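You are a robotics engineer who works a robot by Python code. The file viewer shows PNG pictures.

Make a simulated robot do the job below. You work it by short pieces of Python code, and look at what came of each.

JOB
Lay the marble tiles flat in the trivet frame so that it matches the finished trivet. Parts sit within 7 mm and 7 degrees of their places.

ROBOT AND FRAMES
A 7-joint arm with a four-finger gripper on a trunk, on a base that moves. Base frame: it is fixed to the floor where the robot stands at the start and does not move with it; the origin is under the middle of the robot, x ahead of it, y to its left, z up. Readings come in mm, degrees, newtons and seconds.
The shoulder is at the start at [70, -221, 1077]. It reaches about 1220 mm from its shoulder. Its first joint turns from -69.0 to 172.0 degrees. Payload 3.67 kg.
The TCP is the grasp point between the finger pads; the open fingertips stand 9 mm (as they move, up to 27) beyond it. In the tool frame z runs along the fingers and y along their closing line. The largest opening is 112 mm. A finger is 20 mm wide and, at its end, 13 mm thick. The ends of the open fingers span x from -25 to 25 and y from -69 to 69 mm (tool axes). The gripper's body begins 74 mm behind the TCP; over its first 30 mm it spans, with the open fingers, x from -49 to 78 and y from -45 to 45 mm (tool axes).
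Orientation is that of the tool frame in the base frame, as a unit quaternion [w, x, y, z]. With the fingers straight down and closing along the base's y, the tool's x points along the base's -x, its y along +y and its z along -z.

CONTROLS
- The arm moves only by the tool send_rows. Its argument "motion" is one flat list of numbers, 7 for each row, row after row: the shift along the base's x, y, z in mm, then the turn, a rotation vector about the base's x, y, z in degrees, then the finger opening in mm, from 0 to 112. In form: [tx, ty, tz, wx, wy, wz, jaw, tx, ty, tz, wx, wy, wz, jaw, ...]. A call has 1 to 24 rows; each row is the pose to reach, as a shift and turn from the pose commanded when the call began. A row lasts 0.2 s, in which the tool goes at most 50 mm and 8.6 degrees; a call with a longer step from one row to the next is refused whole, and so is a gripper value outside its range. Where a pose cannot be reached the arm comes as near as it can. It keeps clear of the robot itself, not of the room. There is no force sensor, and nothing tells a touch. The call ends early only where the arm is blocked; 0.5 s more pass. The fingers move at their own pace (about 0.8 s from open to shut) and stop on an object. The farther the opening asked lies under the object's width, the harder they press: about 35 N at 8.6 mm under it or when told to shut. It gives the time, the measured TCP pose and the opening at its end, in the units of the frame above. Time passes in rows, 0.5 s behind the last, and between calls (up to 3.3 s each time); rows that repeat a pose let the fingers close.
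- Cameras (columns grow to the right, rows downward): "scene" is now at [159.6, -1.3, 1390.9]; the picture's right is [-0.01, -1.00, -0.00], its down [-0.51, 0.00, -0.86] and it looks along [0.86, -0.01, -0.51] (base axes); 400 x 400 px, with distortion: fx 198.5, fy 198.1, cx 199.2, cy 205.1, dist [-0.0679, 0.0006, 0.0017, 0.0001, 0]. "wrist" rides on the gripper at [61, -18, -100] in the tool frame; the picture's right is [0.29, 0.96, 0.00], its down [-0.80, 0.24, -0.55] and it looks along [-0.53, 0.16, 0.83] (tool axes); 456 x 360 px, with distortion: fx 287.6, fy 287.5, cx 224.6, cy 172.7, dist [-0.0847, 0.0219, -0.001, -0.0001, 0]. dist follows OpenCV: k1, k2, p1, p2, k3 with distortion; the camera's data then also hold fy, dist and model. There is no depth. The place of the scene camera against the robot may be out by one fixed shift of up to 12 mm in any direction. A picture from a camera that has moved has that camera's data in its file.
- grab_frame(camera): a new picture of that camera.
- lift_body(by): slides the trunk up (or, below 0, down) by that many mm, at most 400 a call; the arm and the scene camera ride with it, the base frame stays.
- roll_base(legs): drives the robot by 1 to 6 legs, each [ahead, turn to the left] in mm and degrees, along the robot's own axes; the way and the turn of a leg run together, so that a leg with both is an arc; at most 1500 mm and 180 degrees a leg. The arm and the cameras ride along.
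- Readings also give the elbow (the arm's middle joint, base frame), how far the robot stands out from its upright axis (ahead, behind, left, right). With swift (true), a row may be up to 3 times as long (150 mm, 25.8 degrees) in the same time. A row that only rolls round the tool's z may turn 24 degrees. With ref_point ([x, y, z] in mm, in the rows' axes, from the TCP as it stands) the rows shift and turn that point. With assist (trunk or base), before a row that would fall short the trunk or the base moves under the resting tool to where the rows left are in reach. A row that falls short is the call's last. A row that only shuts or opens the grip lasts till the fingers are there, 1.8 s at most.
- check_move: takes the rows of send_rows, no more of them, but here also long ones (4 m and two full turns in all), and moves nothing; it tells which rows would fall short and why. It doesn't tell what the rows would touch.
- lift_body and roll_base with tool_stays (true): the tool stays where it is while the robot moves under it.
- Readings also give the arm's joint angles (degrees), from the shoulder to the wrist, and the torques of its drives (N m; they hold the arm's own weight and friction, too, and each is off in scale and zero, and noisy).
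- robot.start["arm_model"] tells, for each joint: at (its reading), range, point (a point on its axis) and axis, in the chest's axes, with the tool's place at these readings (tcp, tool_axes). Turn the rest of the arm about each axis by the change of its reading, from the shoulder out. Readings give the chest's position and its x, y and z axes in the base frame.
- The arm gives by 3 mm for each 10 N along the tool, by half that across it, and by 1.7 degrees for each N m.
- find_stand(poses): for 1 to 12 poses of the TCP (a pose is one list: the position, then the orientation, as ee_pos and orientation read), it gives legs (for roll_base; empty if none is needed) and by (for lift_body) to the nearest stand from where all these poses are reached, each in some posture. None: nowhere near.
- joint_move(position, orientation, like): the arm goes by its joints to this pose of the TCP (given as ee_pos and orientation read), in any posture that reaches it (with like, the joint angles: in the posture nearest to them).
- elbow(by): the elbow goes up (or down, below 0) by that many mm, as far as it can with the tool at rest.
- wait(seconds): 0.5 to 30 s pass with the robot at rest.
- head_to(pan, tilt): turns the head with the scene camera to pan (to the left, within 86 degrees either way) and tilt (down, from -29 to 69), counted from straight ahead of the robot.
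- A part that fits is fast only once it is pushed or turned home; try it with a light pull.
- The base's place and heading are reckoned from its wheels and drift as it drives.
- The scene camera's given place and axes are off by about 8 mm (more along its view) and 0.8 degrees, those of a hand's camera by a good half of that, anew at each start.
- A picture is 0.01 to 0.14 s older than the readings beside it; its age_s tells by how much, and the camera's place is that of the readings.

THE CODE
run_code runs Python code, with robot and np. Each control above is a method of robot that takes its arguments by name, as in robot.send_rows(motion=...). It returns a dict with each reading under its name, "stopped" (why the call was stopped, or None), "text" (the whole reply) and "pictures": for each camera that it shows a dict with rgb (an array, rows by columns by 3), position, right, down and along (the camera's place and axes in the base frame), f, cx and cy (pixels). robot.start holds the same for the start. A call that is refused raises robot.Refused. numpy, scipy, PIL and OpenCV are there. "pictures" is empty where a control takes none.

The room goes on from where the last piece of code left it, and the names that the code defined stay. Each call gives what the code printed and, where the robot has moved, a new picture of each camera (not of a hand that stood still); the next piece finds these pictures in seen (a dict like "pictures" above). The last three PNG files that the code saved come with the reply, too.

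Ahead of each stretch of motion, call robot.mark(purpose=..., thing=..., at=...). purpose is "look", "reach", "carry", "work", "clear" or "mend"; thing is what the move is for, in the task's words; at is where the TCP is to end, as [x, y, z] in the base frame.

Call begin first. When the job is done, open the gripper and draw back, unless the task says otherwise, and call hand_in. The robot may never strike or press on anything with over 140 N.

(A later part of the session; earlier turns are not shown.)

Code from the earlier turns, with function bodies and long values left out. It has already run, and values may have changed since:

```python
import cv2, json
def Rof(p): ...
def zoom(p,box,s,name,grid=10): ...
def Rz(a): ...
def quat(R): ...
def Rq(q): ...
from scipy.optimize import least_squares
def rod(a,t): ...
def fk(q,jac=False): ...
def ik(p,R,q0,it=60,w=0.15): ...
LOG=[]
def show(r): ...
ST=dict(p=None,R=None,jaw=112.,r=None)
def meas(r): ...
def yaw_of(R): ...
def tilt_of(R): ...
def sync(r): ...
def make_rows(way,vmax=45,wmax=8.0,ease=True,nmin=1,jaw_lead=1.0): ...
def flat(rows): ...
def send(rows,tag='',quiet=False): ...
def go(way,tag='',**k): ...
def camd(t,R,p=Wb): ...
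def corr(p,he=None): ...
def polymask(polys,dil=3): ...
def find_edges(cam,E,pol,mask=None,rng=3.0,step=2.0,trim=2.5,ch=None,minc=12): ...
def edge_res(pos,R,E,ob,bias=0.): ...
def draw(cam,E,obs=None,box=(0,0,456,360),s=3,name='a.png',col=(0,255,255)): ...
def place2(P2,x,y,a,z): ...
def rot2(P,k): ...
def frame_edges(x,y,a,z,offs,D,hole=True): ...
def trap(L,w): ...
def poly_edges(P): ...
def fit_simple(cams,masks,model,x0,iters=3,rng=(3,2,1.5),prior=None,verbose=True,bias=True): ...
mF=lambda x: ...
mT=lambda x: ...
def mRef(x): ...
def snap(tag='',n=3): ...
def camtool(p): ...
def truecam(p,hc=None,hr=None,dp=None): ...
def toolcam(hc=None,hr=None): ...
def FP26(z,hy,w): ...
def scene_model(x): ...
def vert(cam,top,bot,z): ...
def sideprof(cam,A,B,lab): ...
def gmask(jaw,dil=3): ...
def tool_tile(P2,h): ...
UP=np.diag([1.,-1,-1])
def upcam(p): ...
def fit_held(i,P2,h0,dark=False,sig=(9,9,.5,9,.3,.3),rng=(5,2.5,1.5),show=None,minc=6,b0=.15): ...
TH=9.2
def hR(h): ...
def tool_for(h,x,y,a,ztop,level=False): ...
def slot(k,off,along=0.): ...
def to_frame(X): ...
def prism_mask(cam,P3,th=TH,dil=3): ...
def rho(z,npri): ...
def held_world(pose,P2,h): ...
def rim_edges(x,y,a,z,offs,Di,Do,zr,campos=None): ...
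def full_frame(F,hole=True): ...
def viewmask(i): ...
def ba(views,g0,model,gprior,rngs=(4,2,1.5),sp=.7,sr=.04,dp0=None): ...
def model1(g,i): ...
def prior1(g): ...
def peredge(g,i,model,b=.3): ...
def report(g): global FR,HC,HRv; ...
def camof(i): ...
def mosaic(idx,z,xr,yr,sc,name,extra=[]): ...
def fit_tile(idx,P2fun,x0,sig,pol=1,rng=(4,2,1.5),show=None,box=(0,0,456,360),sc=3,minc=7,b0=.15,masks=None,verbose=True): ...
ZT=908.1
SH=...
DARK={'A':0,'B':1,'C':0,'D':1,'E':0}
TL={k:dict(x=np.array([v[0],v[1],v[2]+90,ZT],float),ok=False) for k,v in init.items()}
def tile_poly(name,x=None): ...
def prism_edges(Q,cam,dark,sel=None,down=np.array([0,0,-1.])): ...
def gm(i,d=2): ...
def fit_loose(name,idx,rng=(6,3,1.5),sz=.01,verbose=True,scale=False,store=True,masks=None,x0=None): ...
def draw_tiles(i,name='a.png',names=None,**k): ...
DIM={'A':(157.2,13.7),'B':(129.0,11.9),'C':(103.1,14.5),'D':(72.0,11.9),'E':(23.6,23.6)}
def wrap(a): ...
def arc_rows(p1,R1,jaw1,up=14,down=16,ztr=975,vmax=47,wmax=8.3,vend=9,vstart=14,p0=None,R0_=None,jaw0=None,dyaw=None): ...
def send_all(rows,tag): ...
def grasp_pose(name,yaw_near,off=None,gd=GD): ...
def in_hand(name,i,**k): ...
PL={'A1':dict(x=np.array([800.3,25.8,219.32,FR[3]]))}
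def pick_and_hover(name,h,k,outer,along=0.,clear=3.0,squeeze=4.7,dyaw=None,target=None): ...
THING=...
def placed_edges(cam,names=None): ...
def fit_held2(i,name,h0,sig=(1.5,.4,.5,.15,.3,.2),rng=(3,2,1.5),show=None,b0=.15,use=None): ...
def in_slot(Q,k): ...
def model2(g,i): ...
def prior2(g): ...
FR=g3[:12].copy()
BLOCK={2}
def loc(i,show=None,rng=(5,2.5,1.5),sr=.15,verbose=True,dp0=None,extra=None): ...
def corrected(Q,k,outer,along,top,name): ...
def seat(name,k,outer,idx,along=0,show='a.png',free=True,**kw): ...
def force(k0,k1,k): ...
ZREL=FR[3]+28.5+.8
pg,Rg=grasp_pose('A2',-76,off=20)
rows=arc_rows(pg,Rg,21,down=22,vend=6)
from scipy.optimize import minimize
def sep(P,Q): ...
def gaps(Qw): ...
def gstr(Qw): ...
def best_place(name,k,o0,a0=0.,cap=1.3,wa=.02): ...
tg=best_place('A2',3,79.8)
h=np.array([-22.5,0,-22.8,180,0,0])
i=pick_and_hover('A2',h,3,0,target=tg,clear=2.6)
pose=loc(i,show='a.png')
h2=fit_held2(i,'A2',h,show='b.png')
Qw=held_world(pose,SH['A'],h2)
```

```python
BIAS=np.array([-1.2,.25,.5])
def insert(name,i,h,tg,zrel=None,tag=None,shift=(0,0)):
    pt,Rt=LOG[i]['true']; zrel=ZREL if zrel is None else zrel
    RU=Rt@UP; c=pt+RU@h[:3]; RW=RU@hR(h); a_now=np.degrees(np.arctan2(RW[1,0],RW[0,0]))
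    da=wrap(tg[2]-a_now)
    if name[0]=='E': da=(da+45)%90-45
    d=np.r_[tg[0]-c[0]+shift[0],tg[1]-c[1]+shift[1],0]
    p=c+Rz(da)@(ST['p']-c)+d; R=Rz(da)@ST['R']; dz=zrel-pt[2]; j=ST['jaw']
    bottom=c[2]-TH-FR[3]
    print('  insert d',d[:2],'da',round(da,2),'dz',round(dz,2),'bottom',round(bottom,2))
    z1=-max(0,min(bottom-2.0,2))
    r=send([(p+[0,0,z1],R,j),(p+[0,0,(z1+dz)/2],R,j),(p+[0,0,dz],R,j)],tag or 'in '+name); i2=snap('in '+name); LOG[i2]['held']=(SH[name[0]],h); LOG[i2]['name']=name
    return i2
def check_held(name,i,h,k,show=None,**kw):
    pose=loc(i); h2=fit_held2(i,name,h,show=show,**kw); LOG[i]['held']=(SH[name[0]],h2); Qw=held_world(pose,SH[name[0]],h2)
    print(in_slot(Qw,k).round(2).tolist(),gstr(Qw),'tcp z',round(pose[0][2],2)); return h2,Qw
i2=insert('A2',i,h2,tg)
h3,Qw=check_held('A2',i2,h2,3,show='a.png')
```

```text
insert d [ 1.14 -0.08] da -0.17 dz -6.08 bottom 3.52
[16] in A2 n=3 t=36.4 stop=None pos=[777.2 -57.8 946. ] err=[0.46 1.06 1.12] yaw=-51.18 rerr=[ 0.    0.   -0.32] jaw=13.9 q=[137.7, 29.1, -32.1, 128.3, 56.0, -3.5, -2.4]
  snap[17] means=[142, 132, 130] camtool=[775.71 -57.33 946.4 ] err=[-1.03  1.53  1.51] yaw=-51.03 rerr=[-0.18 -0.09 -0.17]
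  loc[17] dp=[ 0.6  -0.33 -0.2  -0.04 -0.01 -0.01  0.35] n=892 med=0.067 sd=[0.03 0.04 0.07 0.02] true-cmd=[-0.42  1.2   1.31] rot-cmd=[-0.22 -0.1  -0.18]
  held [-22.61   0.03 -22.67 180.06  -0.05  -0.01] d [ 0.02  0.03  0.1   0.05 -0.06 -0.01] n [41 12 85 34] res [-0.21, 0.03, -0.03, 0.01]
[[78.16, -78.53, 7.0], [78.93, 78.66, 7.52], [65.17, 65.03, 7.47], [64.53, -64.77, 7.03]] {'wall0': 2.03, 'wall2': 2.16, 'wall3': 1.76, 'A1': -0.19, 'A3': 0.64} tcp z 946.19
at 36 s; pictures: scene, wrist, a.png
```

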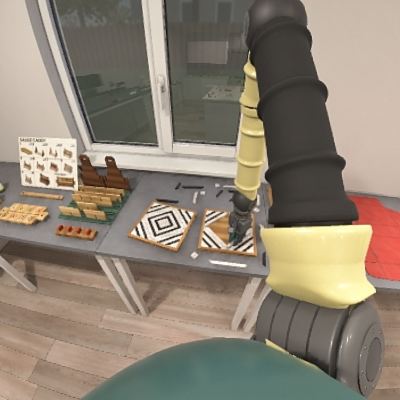

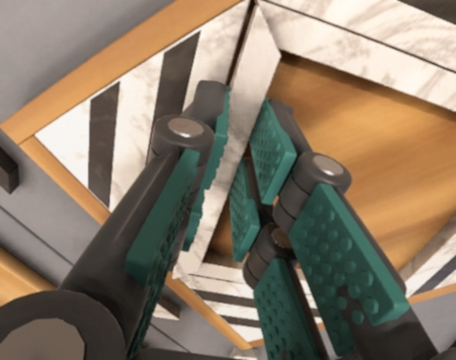

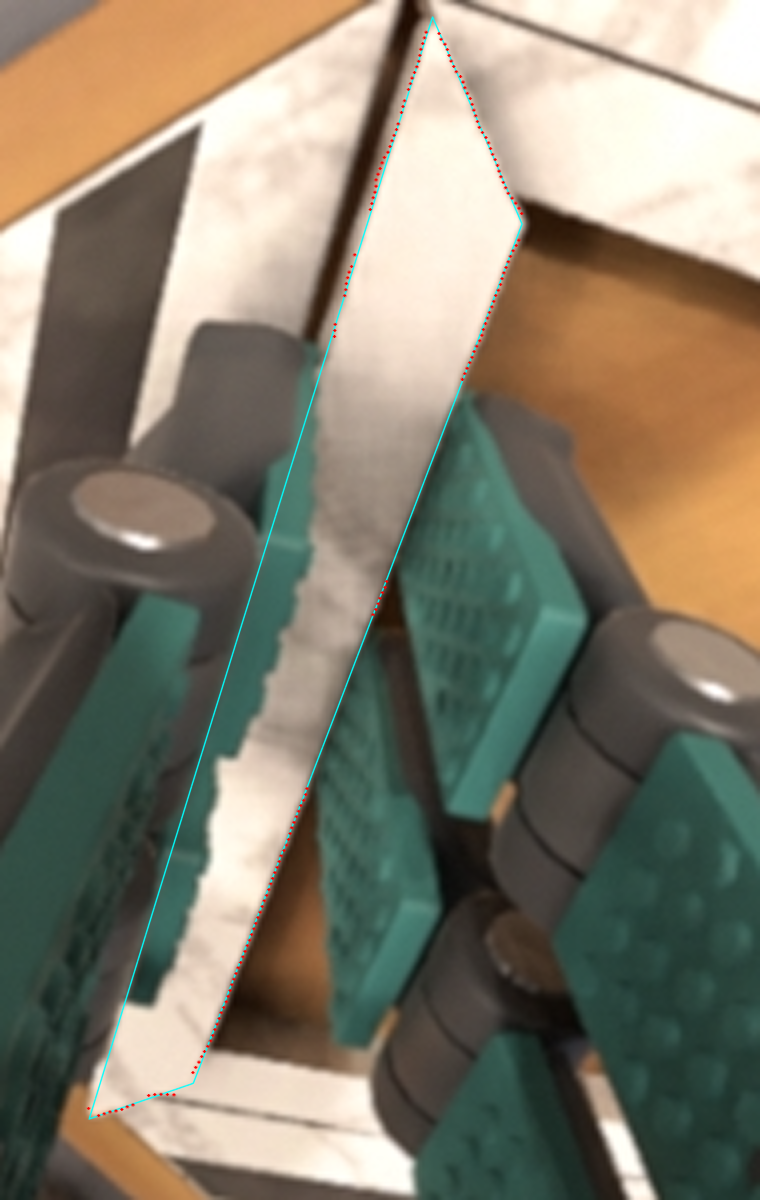

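```python
def snug_release(name,i,h,tg,zrel=None,jaw_open=None,move=True):
    pt,Rt=LOG[i]['true']; zrel=ZREL-.2 if zrel is None else zrel
    RU=Rt@UP; c=pt+RU@h[:3]; RW=RU@hR(h); da=wrap(tg[2]-np.degrees(np.arctan2(RW[1,0],RW[0,0])))
    if name[0]=='E': da=(da+45)%90-45
    d=np.r_[tg[0]-c[0],tg[1]-c[1],zrel-pt[2]]
    p=c+Rz(da)@(ST['p']-c)+d; R=Rz(da)@ST['R']; jo=jaw_open or round(DIM[name[0]][1]+8)
    if move:
        print('  snug d',d,'da',round(da,2)); send([(p,R,ST['jaw'])],'snug '+name)
    else: p,R=ST['p'].copy(),ST['R']
    robot.mark(purpose="clear",thing=THING[name[0]],at=[float(v) for v in p])
    r=send([(p,R,jo)],'open '+name); i2=snap('open '+name); LOG[i2]['held']=(SH[name[0]],h+[0,0,-6,0,0,0])
    loc(i2); LOG[i2]['holding']=False
    return i2
def tgt(name,k,o,a=0,da=0):
    sx,sy,sa=slot(k,o-DIM[name[0]][1]/2,a); return sx,sy,sa+da
BLOCK.add(3)
i3=snug_release('A2',i2,h3,tgt('A2',3,80.2,0))
_=seat('A2',3,80,[i3],free=True,show=None); _=seat('A2',3,80,[i3],free=False)
zoom(LOG[i3]['p'],(0,0,456,360),3,'b.png',0)
```

```text
snug d [-1.34 -0.97 -0.73] da 0.28
[17] snug A2 n=1 t=37.0 stop=None pos=[776.4 -60.1 943.7] err=[ 1.08 -0.2  -0.45] yaw=-50.67 rerr=[-0.05 -0.1  -0.09] jaw=13.9 q=[137.9, 29.7, -32.1, 128.4, 55.7, -3.0, -2.8]
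[17] open A2 n=1 t=37.6 stop=None pos=[775.9 -60.1 944.1] err=[ 0.58 -0.2  -0.05] yaw=-50.67 rerr=[-0.15 -0.05 -0.09] jaw=21.4 q=[137.9, 29.5, -32.2, 128.5, 55.7, -3.1, -2.8]
  snap[18] means=[133, 132, 130] camtool=[774.27 -60.56 946.01] err=[-1.04 -0.67  1.86] yaw=-50.65 rerr=[-0.12 -0.04 -0.06]
  loc[18] dp=[ 0.09  1.15 -0.73 -0.05 -0.04  0.01  0.34] n=838 med=0.065 sd=[0.04 0.04 0.08 0.03] true-cmd=[-0.96  0.48  1.13] rot-cmd=[-0.17 -0.09 -0.05]
  tile [789.7  -76.24 309.33 915.3   -0.53  -0.   157.2   13.7 ] n [array([ 71,  11, 110,  24])] med 0.083
[[ 79.82 -78.34  -1.79]
 [ 79.73  78.85  -0.33]
 [ 66.04  65.15  -0.46]
 [ 66.11 -64.65  -1.67]]
  tile [789.44 -76.29 309.37 916.36  -0.    -0.   157.2   13.69] n [array([ 69,  11, 110,  25])] med 0.163
[[ 80.09 -78.46  -0.  ]
 [ 79.91  78.73  -0.  ]
 [ 66.23  65.03  -0.  ]
 [ 66.39 -64.79  -0.  ]]
at 38 s; pictures: scene, wrist, a.png, b.png
```

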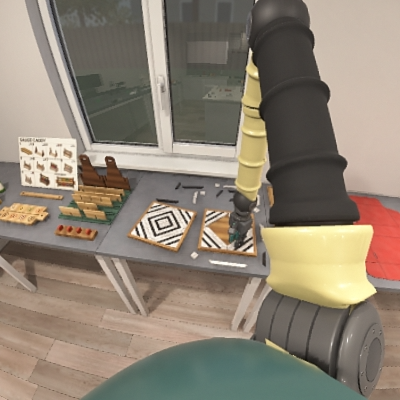

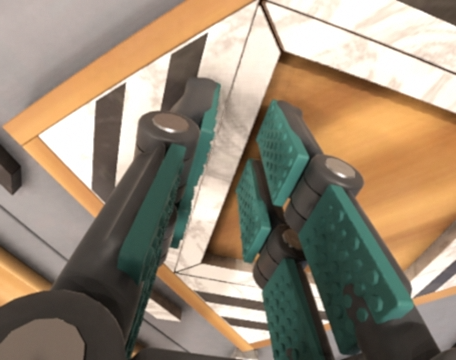

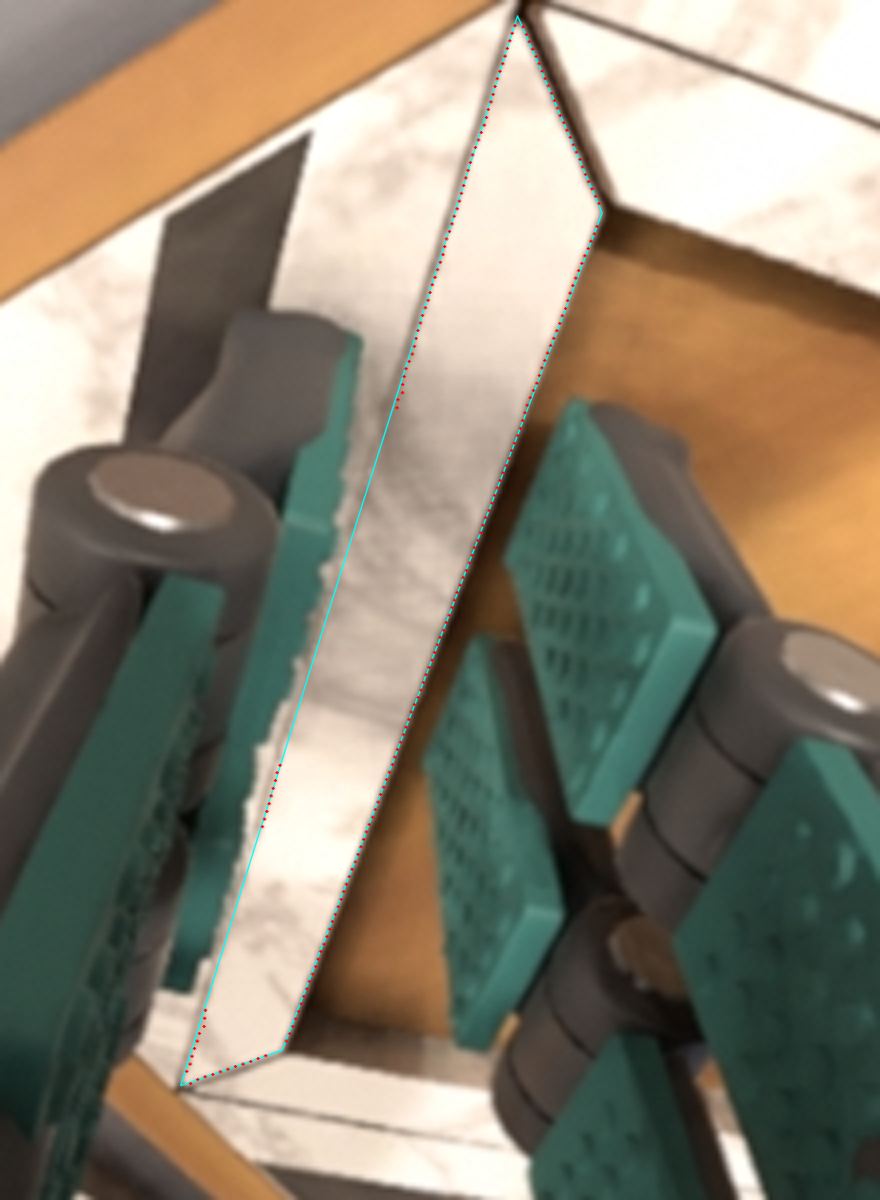

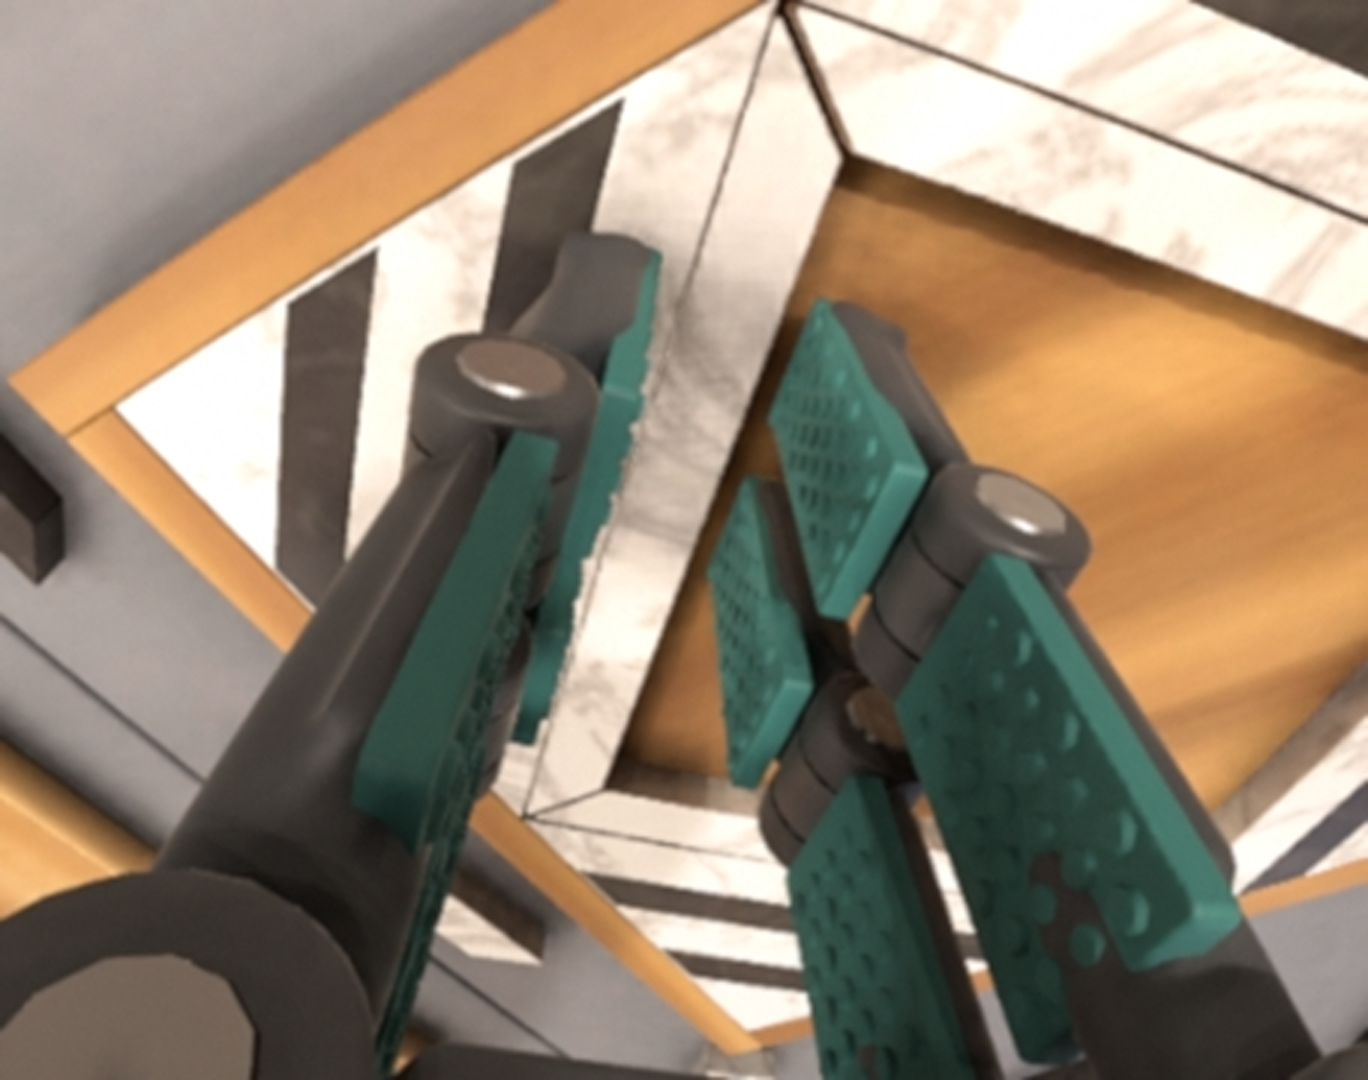

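```python
def update_placed(idx,names=None,sig=(.6,.6,.25),verbose=True,rng=(2.5,1.5)):
    cams=[camof(i) for i in idx]; ms=[gm(i,3) for i in idx]; Rs=[Rof(c) for c in cams]
    for name in names or list(PL):
        P=SH[name[0]]; x0=PL[name]['x'][:3].copy(); x=x0.copy(); dark=DARK[name[0]]
        for rg in rng:
            obs=[];sels=[]
            for c,m in zip(cams,ms):
                Q=place2(P,*x,FR[3]); E,pol,w,sel=prism_edges(Q,c,dark)
                if dark:   # only edges that face the open floor or a white neighbour's side can be measured
                    keep=[]
                    for s_ in sel:
                        A,B=poly_edges(Q)[s_[0]]; n=np.cross(B-A,[0,0,1.]); n/=np.linalg.norm(n); M=to_frame((A+B)/2+n*4)[:2]
                        free=all(cv2.pointPolygonTest(to_frame(t['Q'])[:,:2].astype(np.float32),(float(M[0]),float(M[1])),False)<0 for n2,t in PL.items() if n2!=name)
                        if free: keep.append(s_)
                    sel=keep
                if not sel: obs.append(None); sels.append(None); continue
                E,pol,w,sel=prism_edges(Q,c,dark,sel)
                ob=find_edges(c,E,pol,m,rng=rg,minc=7,step=2); ob['w']=ob['w']*w[ob['i']]; obs.append(ob); sels.append(sel)
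            def f(x): return np.concatenate([edge_res(c['position'],R,prism_edges(place2(P,*x,FR[3]),c,dark,s_)[0],o,.1)*o['w']*.6 for c,R,o,s_ in zip(cams,Rs,obs,sels) if o is not None]+[(x-x0)/sig*.5])
            o=least_squares(f,x,loss=lambda z:rho(z,3),f_scale=.15); x=o.x
        PL[name]['x'][:3]=x; PL[name]['Q']=place2(P,*x,FR[3]); Qs=in_slot(PL[name]['Q'],PL[name]['k'])
        if verbose: print(f"  {name} k{PL[name]['k']} outer {Qs[0,0]:.2f} {Qs[1,0]:.2f} along {(Qs[0,1]+Qs[1,1])/2:.2f} moved {x-x0} n {[np.bincount(b['i']).tolist() if b is not None else None for b in obs]}")
update_placed([18])
PL['A1']['x'][:3]
draw(camof(18),np.concatenate([poly_edges(t['Q']) for t in PL.values()]),name='a.png')
LOG[16]['holding']=True
for nme in ['D4','C4','E3']: fit_loose(nme,[10,16,18],rng=(10,6,3,1.5))
draw_tiles(16,'b.png')
pg,Rg=grasp_pose('A4',-96,off=20); pg=pg-BIAS*[1,1,0]
rows=arc_rows(pg,Rg,21,down=22,vend=6,ztr=966); print(len(rows),robot.check_move(motion=flat(rows))['text'])
```

```text
A1 k2 outer 79.34 79.80 along 0.23 moved [-0.17  0.45 -0.18] n [[96, 24, 88]]
  A3 k0 outer 79.28 79.42 along 0.72 moved [0.49 0.35 0.01] n [[38, 0, 20, 11]]
  A2 k3 outer 80.18 79.84 along 0.05 moved [-0.06  0.07  0.06] n [[67, 11, 110, 25]]
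  D4 [ 712.05 -187.95  214.53  908.1    -0.      0.  ] n [0, 23, 21] med 0.24 sd [0.75 0.7  2.73 0.01]
  C4 [ 845.73 -194.34  177.22  908.1    -0.      0.  ] n [0, 29, 41] med 0.07 sd [0.26 0.35 0.58 0.01]
  E3 [ 998.9  -190.51  130.85  908.1    -0.      0.  ] n [0, 17, 0] med 0.03 sd [0.45 0.43 2.68 0.01]
9 every row is in reach
at 38 s; pictures: scene, wrist, a.png, b.png
```

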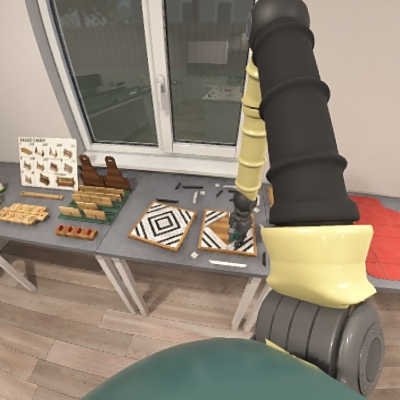

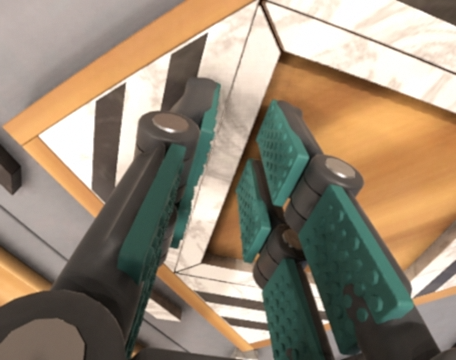

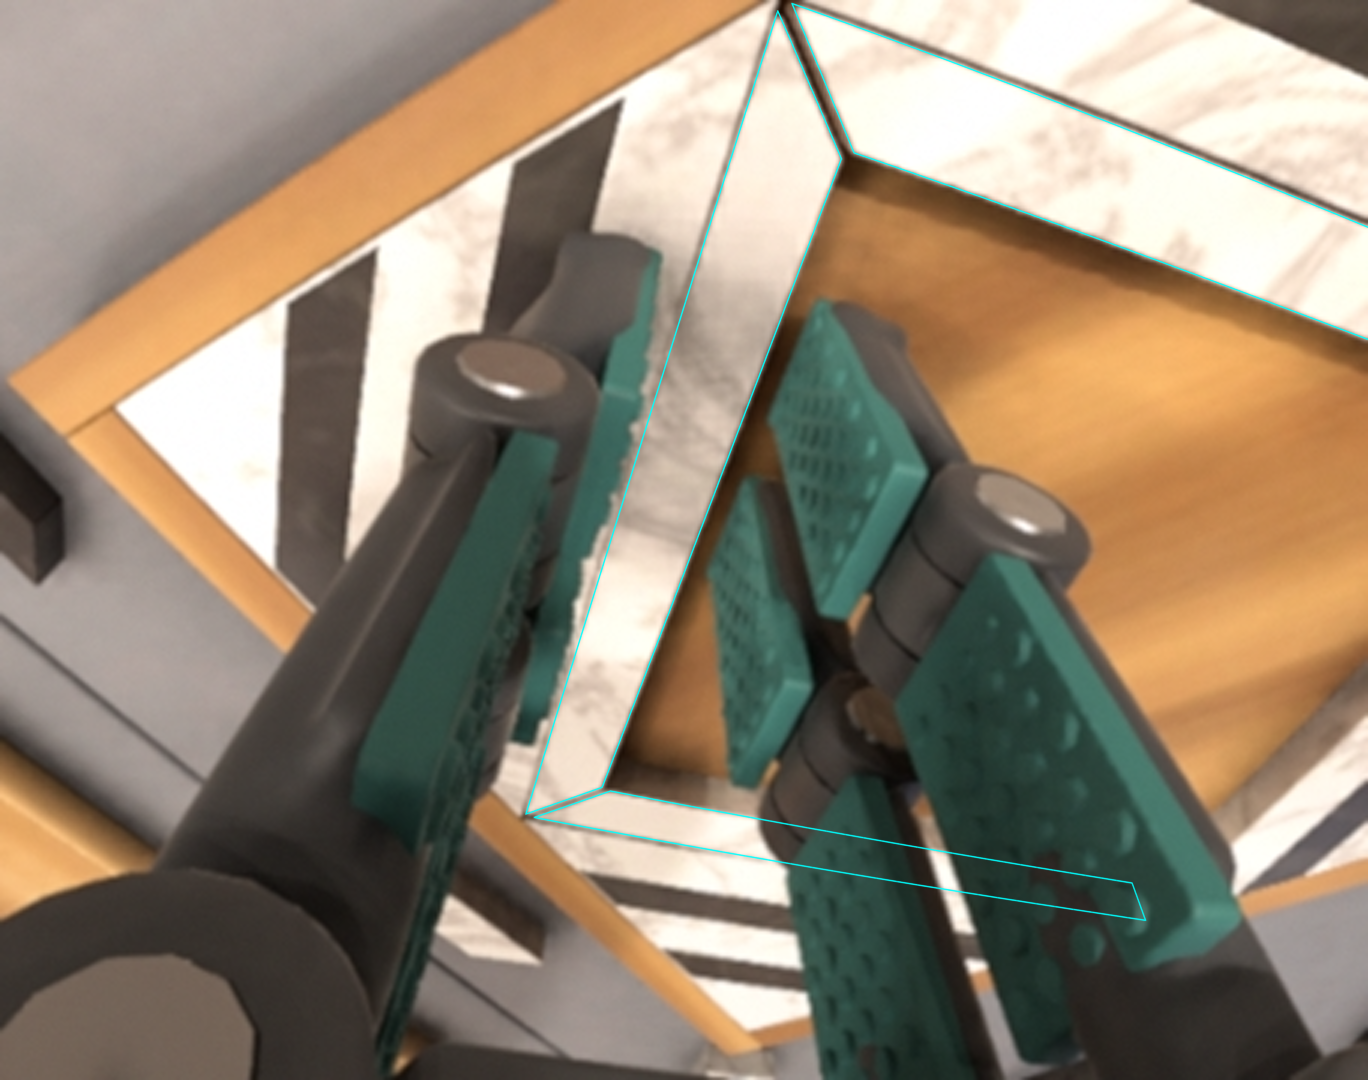

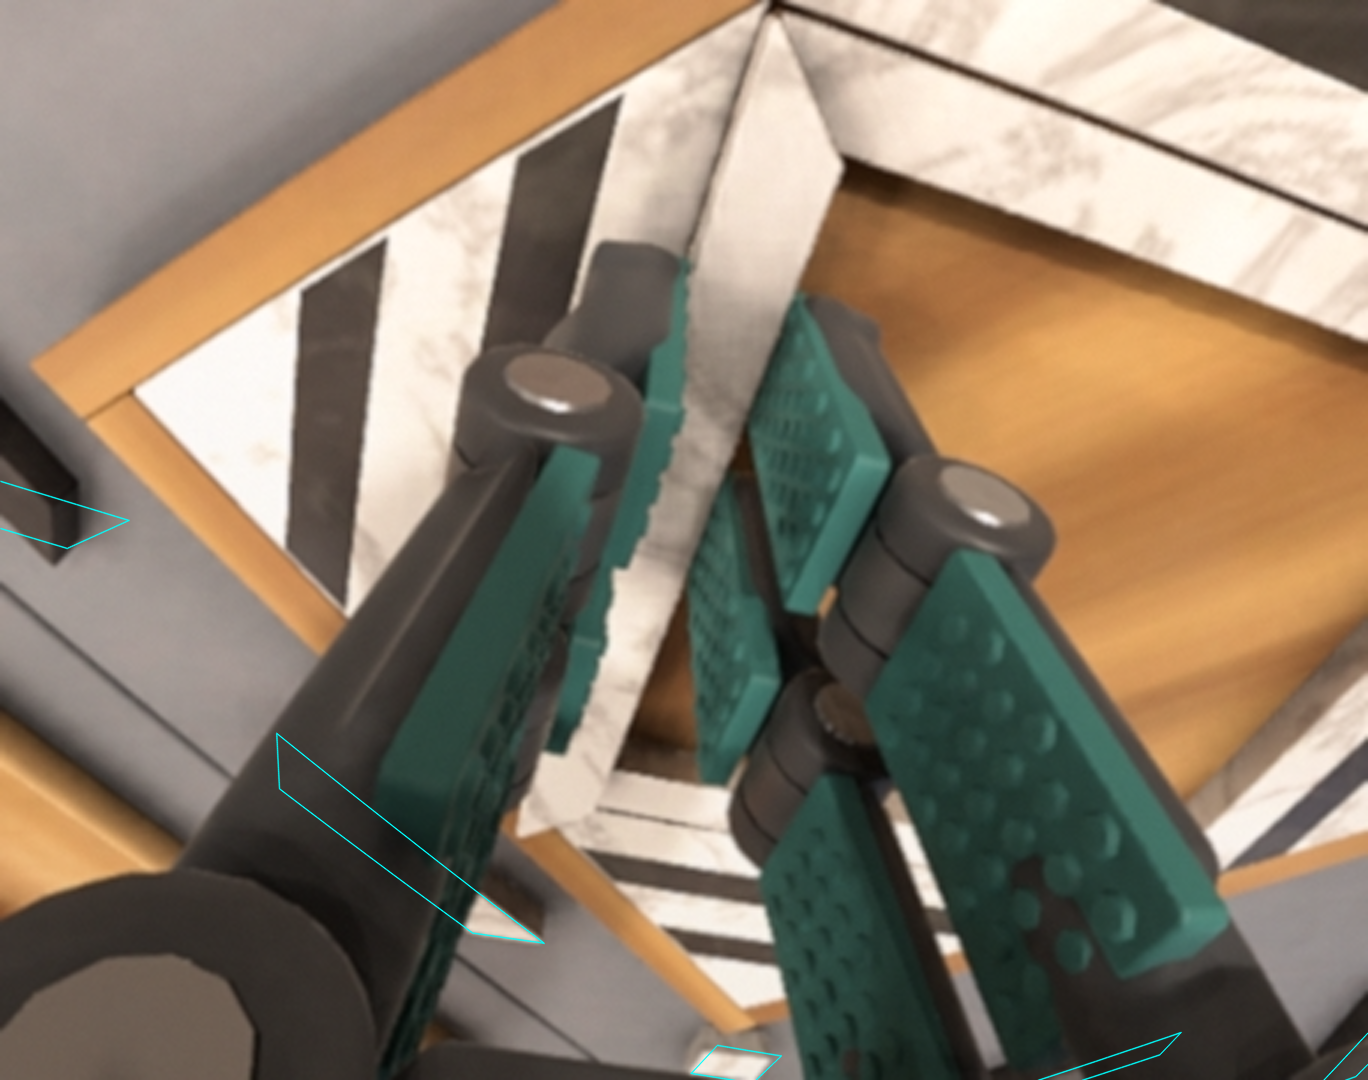

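```python
TL['D4']['x']=np.array([700,-178,-7,ZT]); TL['D4']['ok']=False
robot.mark(purpose="reach",thing=THING['A'],at=list(pg))
r=send(rows,'at A4'); i=snap('at A4'); loc(i)
h=in_hand('A4',i,rng=(12,6,3,1.5))
```

```text
[18] at A4 n=9 t=39.8 stop=None pos=[673.   -1.2 933. ] err=[ 0.37 -0.71  2.3 ] yaw=-95.43 rerr=[-0.23  0.25  0.13] jaw=21.4 q=[144.4, 48.7, -17.7, 139.2, 63.3, 27.3, 33.0]
  snap[19] means=[114, 109, 120] camtool=[670.68  -1.51 931.64] err=[-1.95 -1.02  0.94] yaw=-95.28 rerr=[-0.35  0.19  0.28]
  loc[19] dp=[ 1.55  0.98  0.03  0.12 -0.03 -0.05  0.33] n=282 med=0.040 sd=[0.2  0.17 0.28 0.09] true-cmd=[-0.4  -0.04  0.97] rot-cmd=[-0.23  0.16  0.23]
  A4 [669.27 -19.22  84.59 908.4   -0.     0.  ] n [281] med 0.07 sd [0.03 0.07 0.02 0.12]
  in hand [-18.78   1.16 -23.35  -0.09   0.     0.  ]
at 40 s; pictures: scene, wrist, a.png
```

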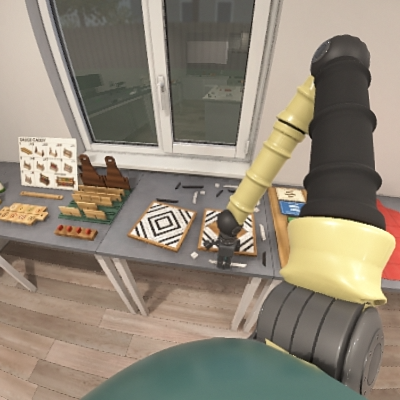

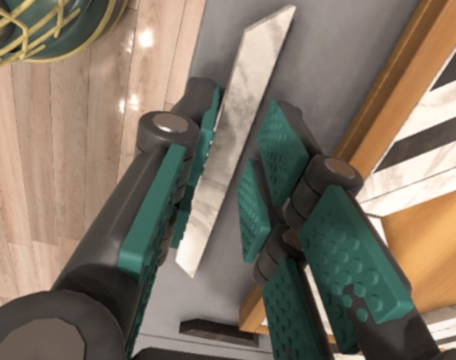

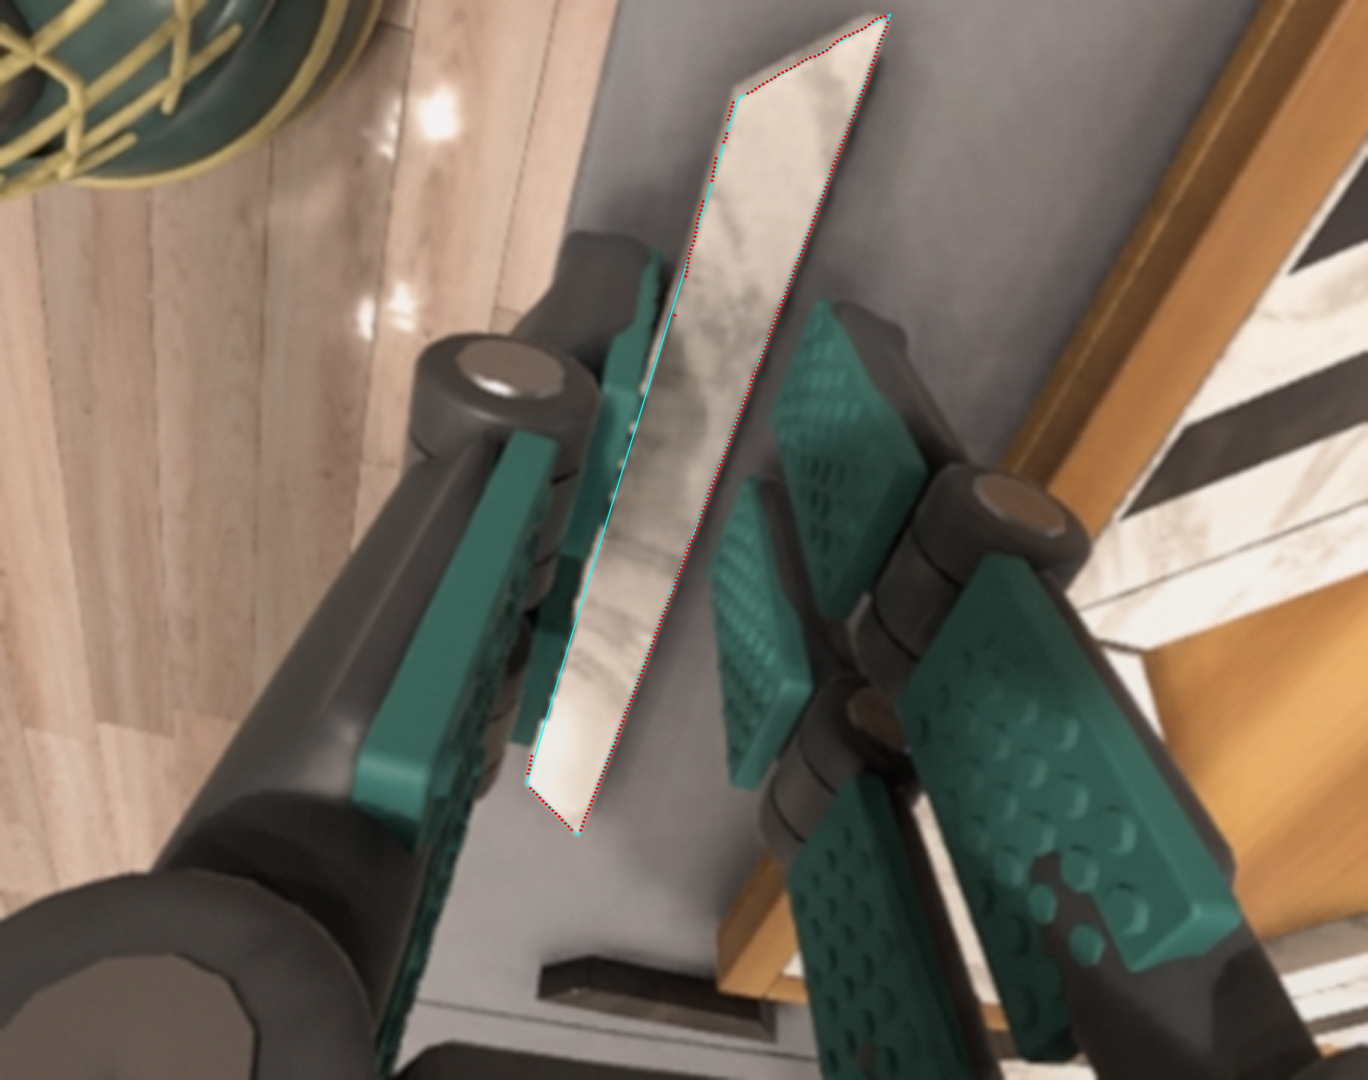

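```python
def pick_and_hover(name,h,target,clear=2.6,squeeze=4.7,dyaw=None,ztr=972):
    w=DIM[name[0]][1]; jaw=round(w-squeeze,1)
    pt,Rt=tool_for(h,*target,FR[3]+TH+clear); pt=pt-BIAS
    robot.mark(purpose="carry",thing=THING[name[0]],at=[float(v) for v in pt-[0,0,clear+3]])
    rows=[(ST['p'].copy(),ST['R'],jaw)]+arc_rows(pt,Rt,jaw,up=24,down=10,ztr=ztr,vstart=9,vend=4,jaw0=jaw,dyaw=dyaw)
    r=send_all(rows,'over slot '+name); i=snap('over slot '+name); LOG[i]['held']=(SH[name[0]],h); LOG[i]['name']=name; TL[name]['gone']=True
    return i
fit_loose('D4',[16,18,19],rng=(10,6,3,1.5))
PL['A3']['x'][:3]=[891.96,-85.85,39.24]; PL['A3']['Q']=place2(SH['A'],*PL['A3']['x'])
tg=best_place('A4',1,79.8)
h=np.array([-18.8,0,-23.8,0,0,0])
i=pick_and_hover('A4',h,tg)
h2,Qw=check_held('A4',i,h,1,show='b.png'); update_placed([i],['A1','A3']); print(gstr(Qw))
draw(camof(i),np.concatenate([poly_edges(t['Q']) for t in PL.values()]),LOG[i]['obs']['uv'],name='a.png');
```

```text
D4 [ 702.41 -173.87  -10.68  908.1     0.     -0.  ] n [65, 50, 137] med 0.2 sd [0.18 0.09 0.22 0.01]
  best A4 [79.53  0.15  0.  ] {'wall0': 2.25, 'wall1': 1.17, 'wall2': 1.95, 'A1': 1.23, 'A3': 1.23}
[19] over slot A4 n=11 t=42.8 stop=None pos=[890.8  30.1 951.1] err=[-0.61 -0.5  -0.37] yaw=-50.67 rerr=[ 0.05 -0.15  0.03] jaw=14.2 q=[143.7, 54.7, -8.0, 112.4, 106.4, 36.5, -60.8]
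  snap[20] means=[113, 124, 115] camtool=[889.18  29.74 952.11] err=[-2.23 -0.85  0.65] yaw=-50.80 rerr=[-0.04 -0.1  -0.1 ]
  loc[20] dp=[ 1.66  0.18 -0.3  -0.06  0.02  0.04  0.31] n=459 med=0.037 sd=[0.12 0.09 0.19 0.05] true-cmd=[-0.57 -0.67  0.35] rot-cmd=[-0.1  -0.08 -0.06]
  held [-18.57   0.19 -23.52   0.02   0.24   0.  ] d [0.23 0.19 0.28 0.02 0.24 0.  ] n [129   3  10  14] res [0.05, -0.85, 0.89, -0.15]
[[79.17, -79.38, 12.47], [79.28, 77.81, 11.48], [65.57, 64.12, 11.57], [65.48, -65.68, 12.38]] {'wall0': 1.31, 'wall1': 1.42, 'wall2': 2.89, 'A1': 1.72, 'A3': 0.32} tcp z 951.81
  A1 k2 outer 79.13 79.54 along 0.23 moved [ 0.15 -0.18  0.02] n [[0, 0, 31]]
  A3 k0 outer 79.47 79.58 along 0.12 moved [ 0.13 -0.16  0.02] n [[43, 0, 48]]
{'wall0': 1.31, 'wall1': 1.42, 'wall2': 2.89, 'A1': 1.57, 'A3': 0.46}
at 43 s; pictures: scene, wrist, b.png, a.png
```

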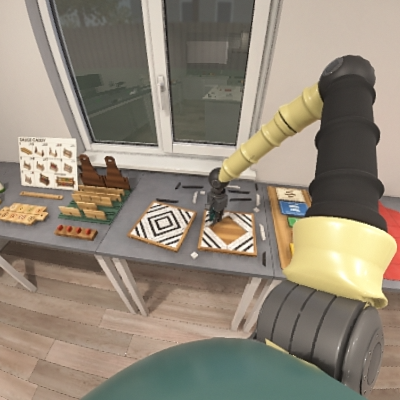

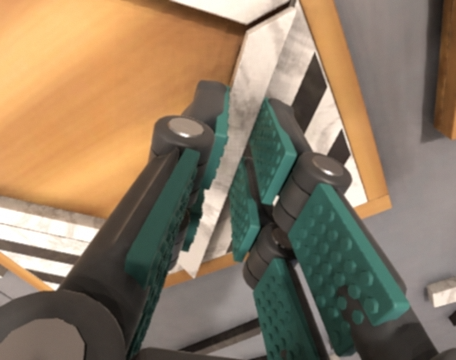

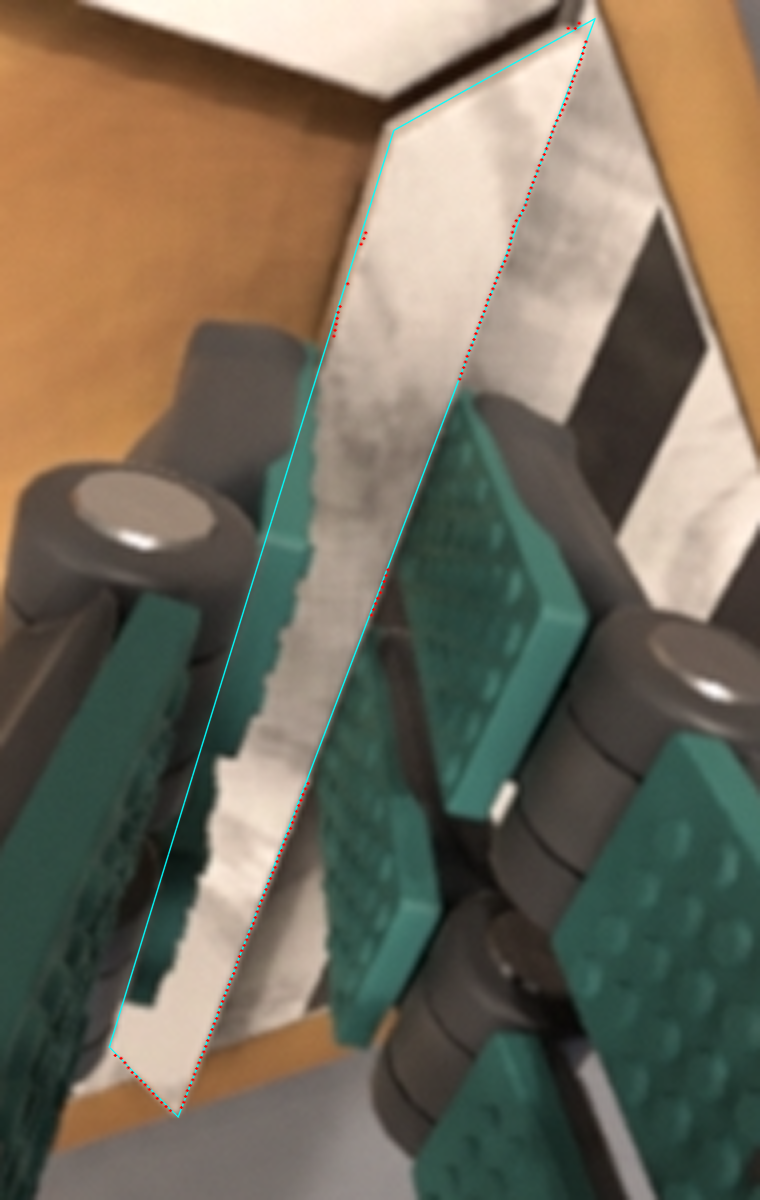

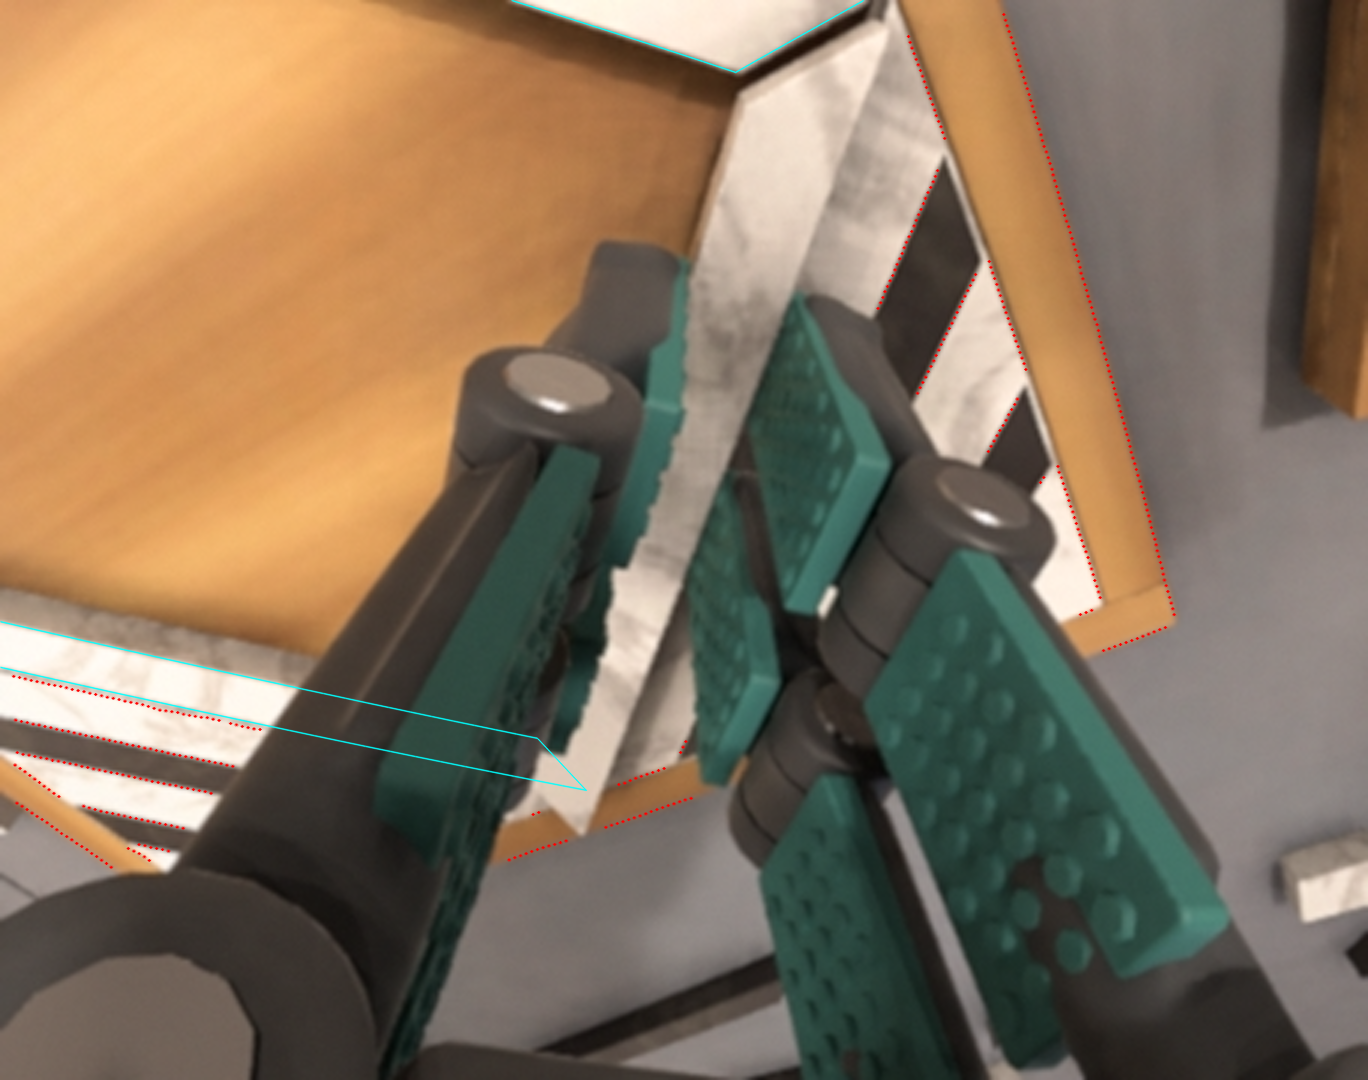

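```python
h2=np.array([-18.7,.08,-23.65,0,.08,0]); LOG[i]['held']=(SH['A'],h2)
tg=best_place('A4',1,79.8)
i2=insert('A4',i,h2,tg)
h3,Qw=check_held('A4',i2,h2,1,show='a.png')
```

```text
best A4 [79.53 -0.04  0.  ] {'wall0': 2.06, 'wall1': 1.16, 'wall2': 2.14, 'A1': 1.23, 'A3': 1.23}
  insert d [-0.4  0.8] da 0.06 dz -6.15 bottom 2.64
[20] in A4 n=3 t=43.9 stop=None pos=[891.6  31.8 945.3] err=[ 0.61  0.41 -0.02] yaw=-50.67 rerr=[ 0.    0.   -0.03] jaw=14.2 q=[142.4, 54.5, -7.5, 112.1, 106.4, 35.8, -60.6]
  snap[21] means=[111, 125, 131] camtool=[890.63  30.67 944.75] err=[-0.36 -0.72 -0.57] yaw=-50.65 rerr=[-0.04 -0.02 -0.01]
  loc[21] dp=[-0.14  1.26  1.12 -0.12  0.01 -0.02  0.36] n=437 med=0.030 sd=[0.12 0.09 0.19 0.05] true-cmd=[-0.5   0.54  0.55] rot-cmd=[-0.16 -0.01 -0.03]
  held [-19.49   0.14 -23.89   0.03   0.12   0.01] d [-0.79  0.06 -0.24  0.03  0.04  0.01] n [129  35  24  12] res [0.09, 0.02, 0.48, 0.1]
[[80.35, -78.53, 5.98], [80.19, 78.66, 5.29], [66.5, 64.95, 5.38], [66.63, -64.85, 5.95]] {'wall0': 2.16, 'wall1': 0.35, 'wall2': 2.03, 'A1': 1.61, 'A3': 1.86} tcp z 945.87
at 44 s; pictures: scene, wrist, a.png
```

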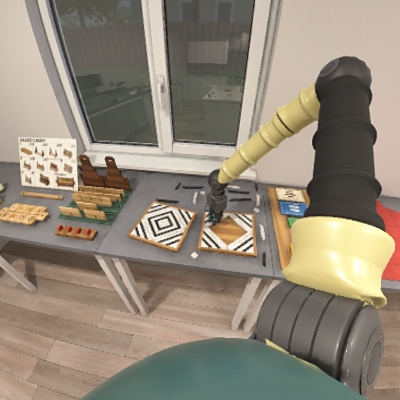

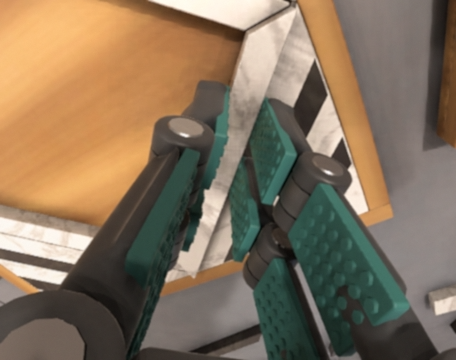

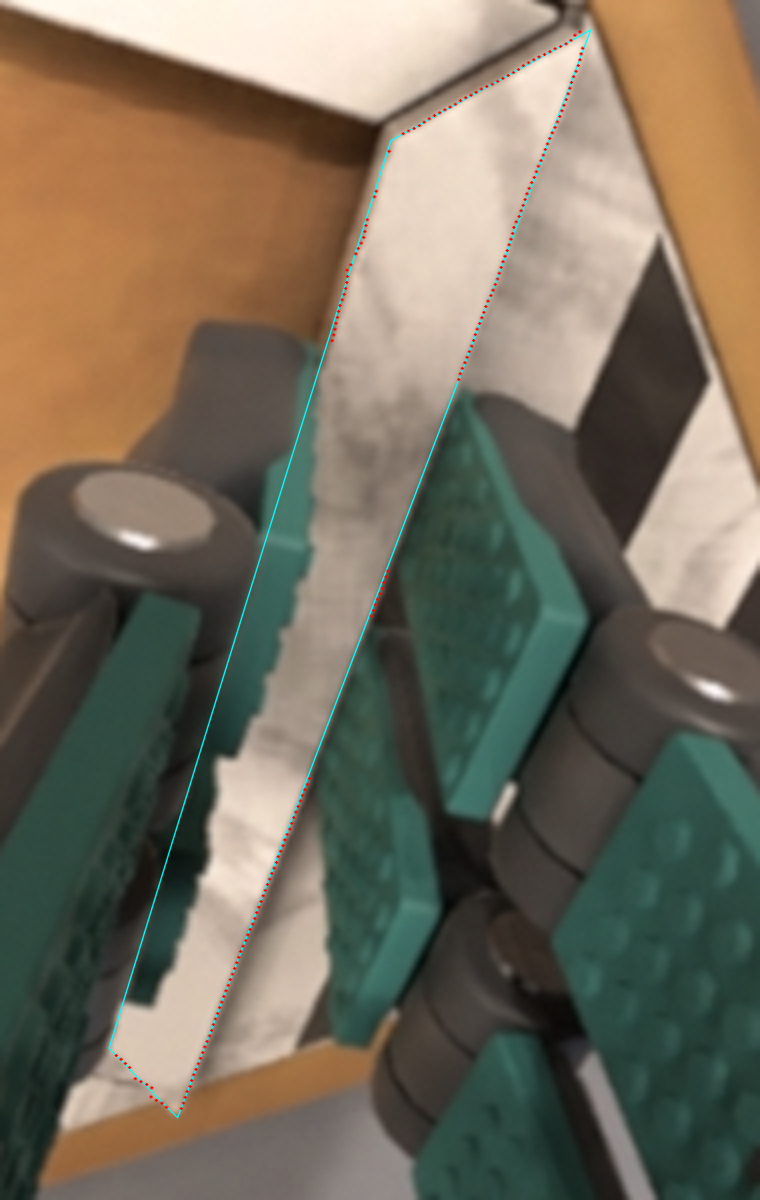

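```python
BLOCK.add(1)
i3=snug_release('A4',i2,h3,tg,move=False)
_=seat('A4',1,80,[i3],free=False,show=None)
update_placed([i3])
draw(camof(i3),np.concatenate([poly_edges(t['Q']) for t in PL.values()]),name='a.png');
for nme in ['B1','B2','B3','B4']: print(nme,TL[nme]['x'])
```

```text
[21] open A4 n=1 t=44.6 stop=None pos=[891.7  32.  945.6] err=[0.71 0.61 0.28] yaw=-50.67 rerr=[ 0.    0.   -0.03] jaw=21.8 q=[142.4, 54.6, -7.4, 112.0, 106.5, 35.8, -60.8]
  snap[22] means=[118, 120, 125] camtool=[890.76  30.87 944.97] err=[-0.23 -0.52 -0.35] yaw=-50.65 rerr=[ 0.02  0.02 -0.01]
  loc[22] dp=[-0.03  1.09  1.13 -0.09 -0.01 -0.03  0.36] n=426 med=0.030 sd=[0.11 0.09 0.18 0.05] true-cmd=[-0.27  0.57  0.79] rot-cmd=[-0.07  0.01 -0.05]
  tile [901.93  16.01 129.11 916.36  -0.     0.   157.2   13.7 ] n [array([140,  25,  32,  10])] med 0.102
[[ 78.95 -78.57  -0.  ]
 [ 79.46  78.63  -0.  ]
 [ 65.72  64.97  -0.  ]
 [ 65.29 -64.83  -0.  ]]
  A1 k2 outer 79.12 79.47 along 0.09 moved [0.14 0.06 0.02] n [[0, 0, 41, 25]]
  A3 k0 outer 79.42 79.47 along -0.36 moved [-0.42 -0.24  0.02] n [[50, 10, 40]]
  A2 k3 outer 80.18 79.84 along 0.05 moved [0. 0. 0.] n [[]]
  A4 k1 outer 78.98 79.46 along 0.05 moved [-0.    0.03  0.01] n [[140, 25, 32, 10]]
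B1 [1045.77  291.78   84.26  908.1 ]
B2 [1177.39  159.11   93.33  908.1 ]
B3 [1081.27 -114.89  275.75  908.1 ]
B4 [1144.  -117.    85.   908.1]
at 45 s; pictures: scene, wrist, a.png
```

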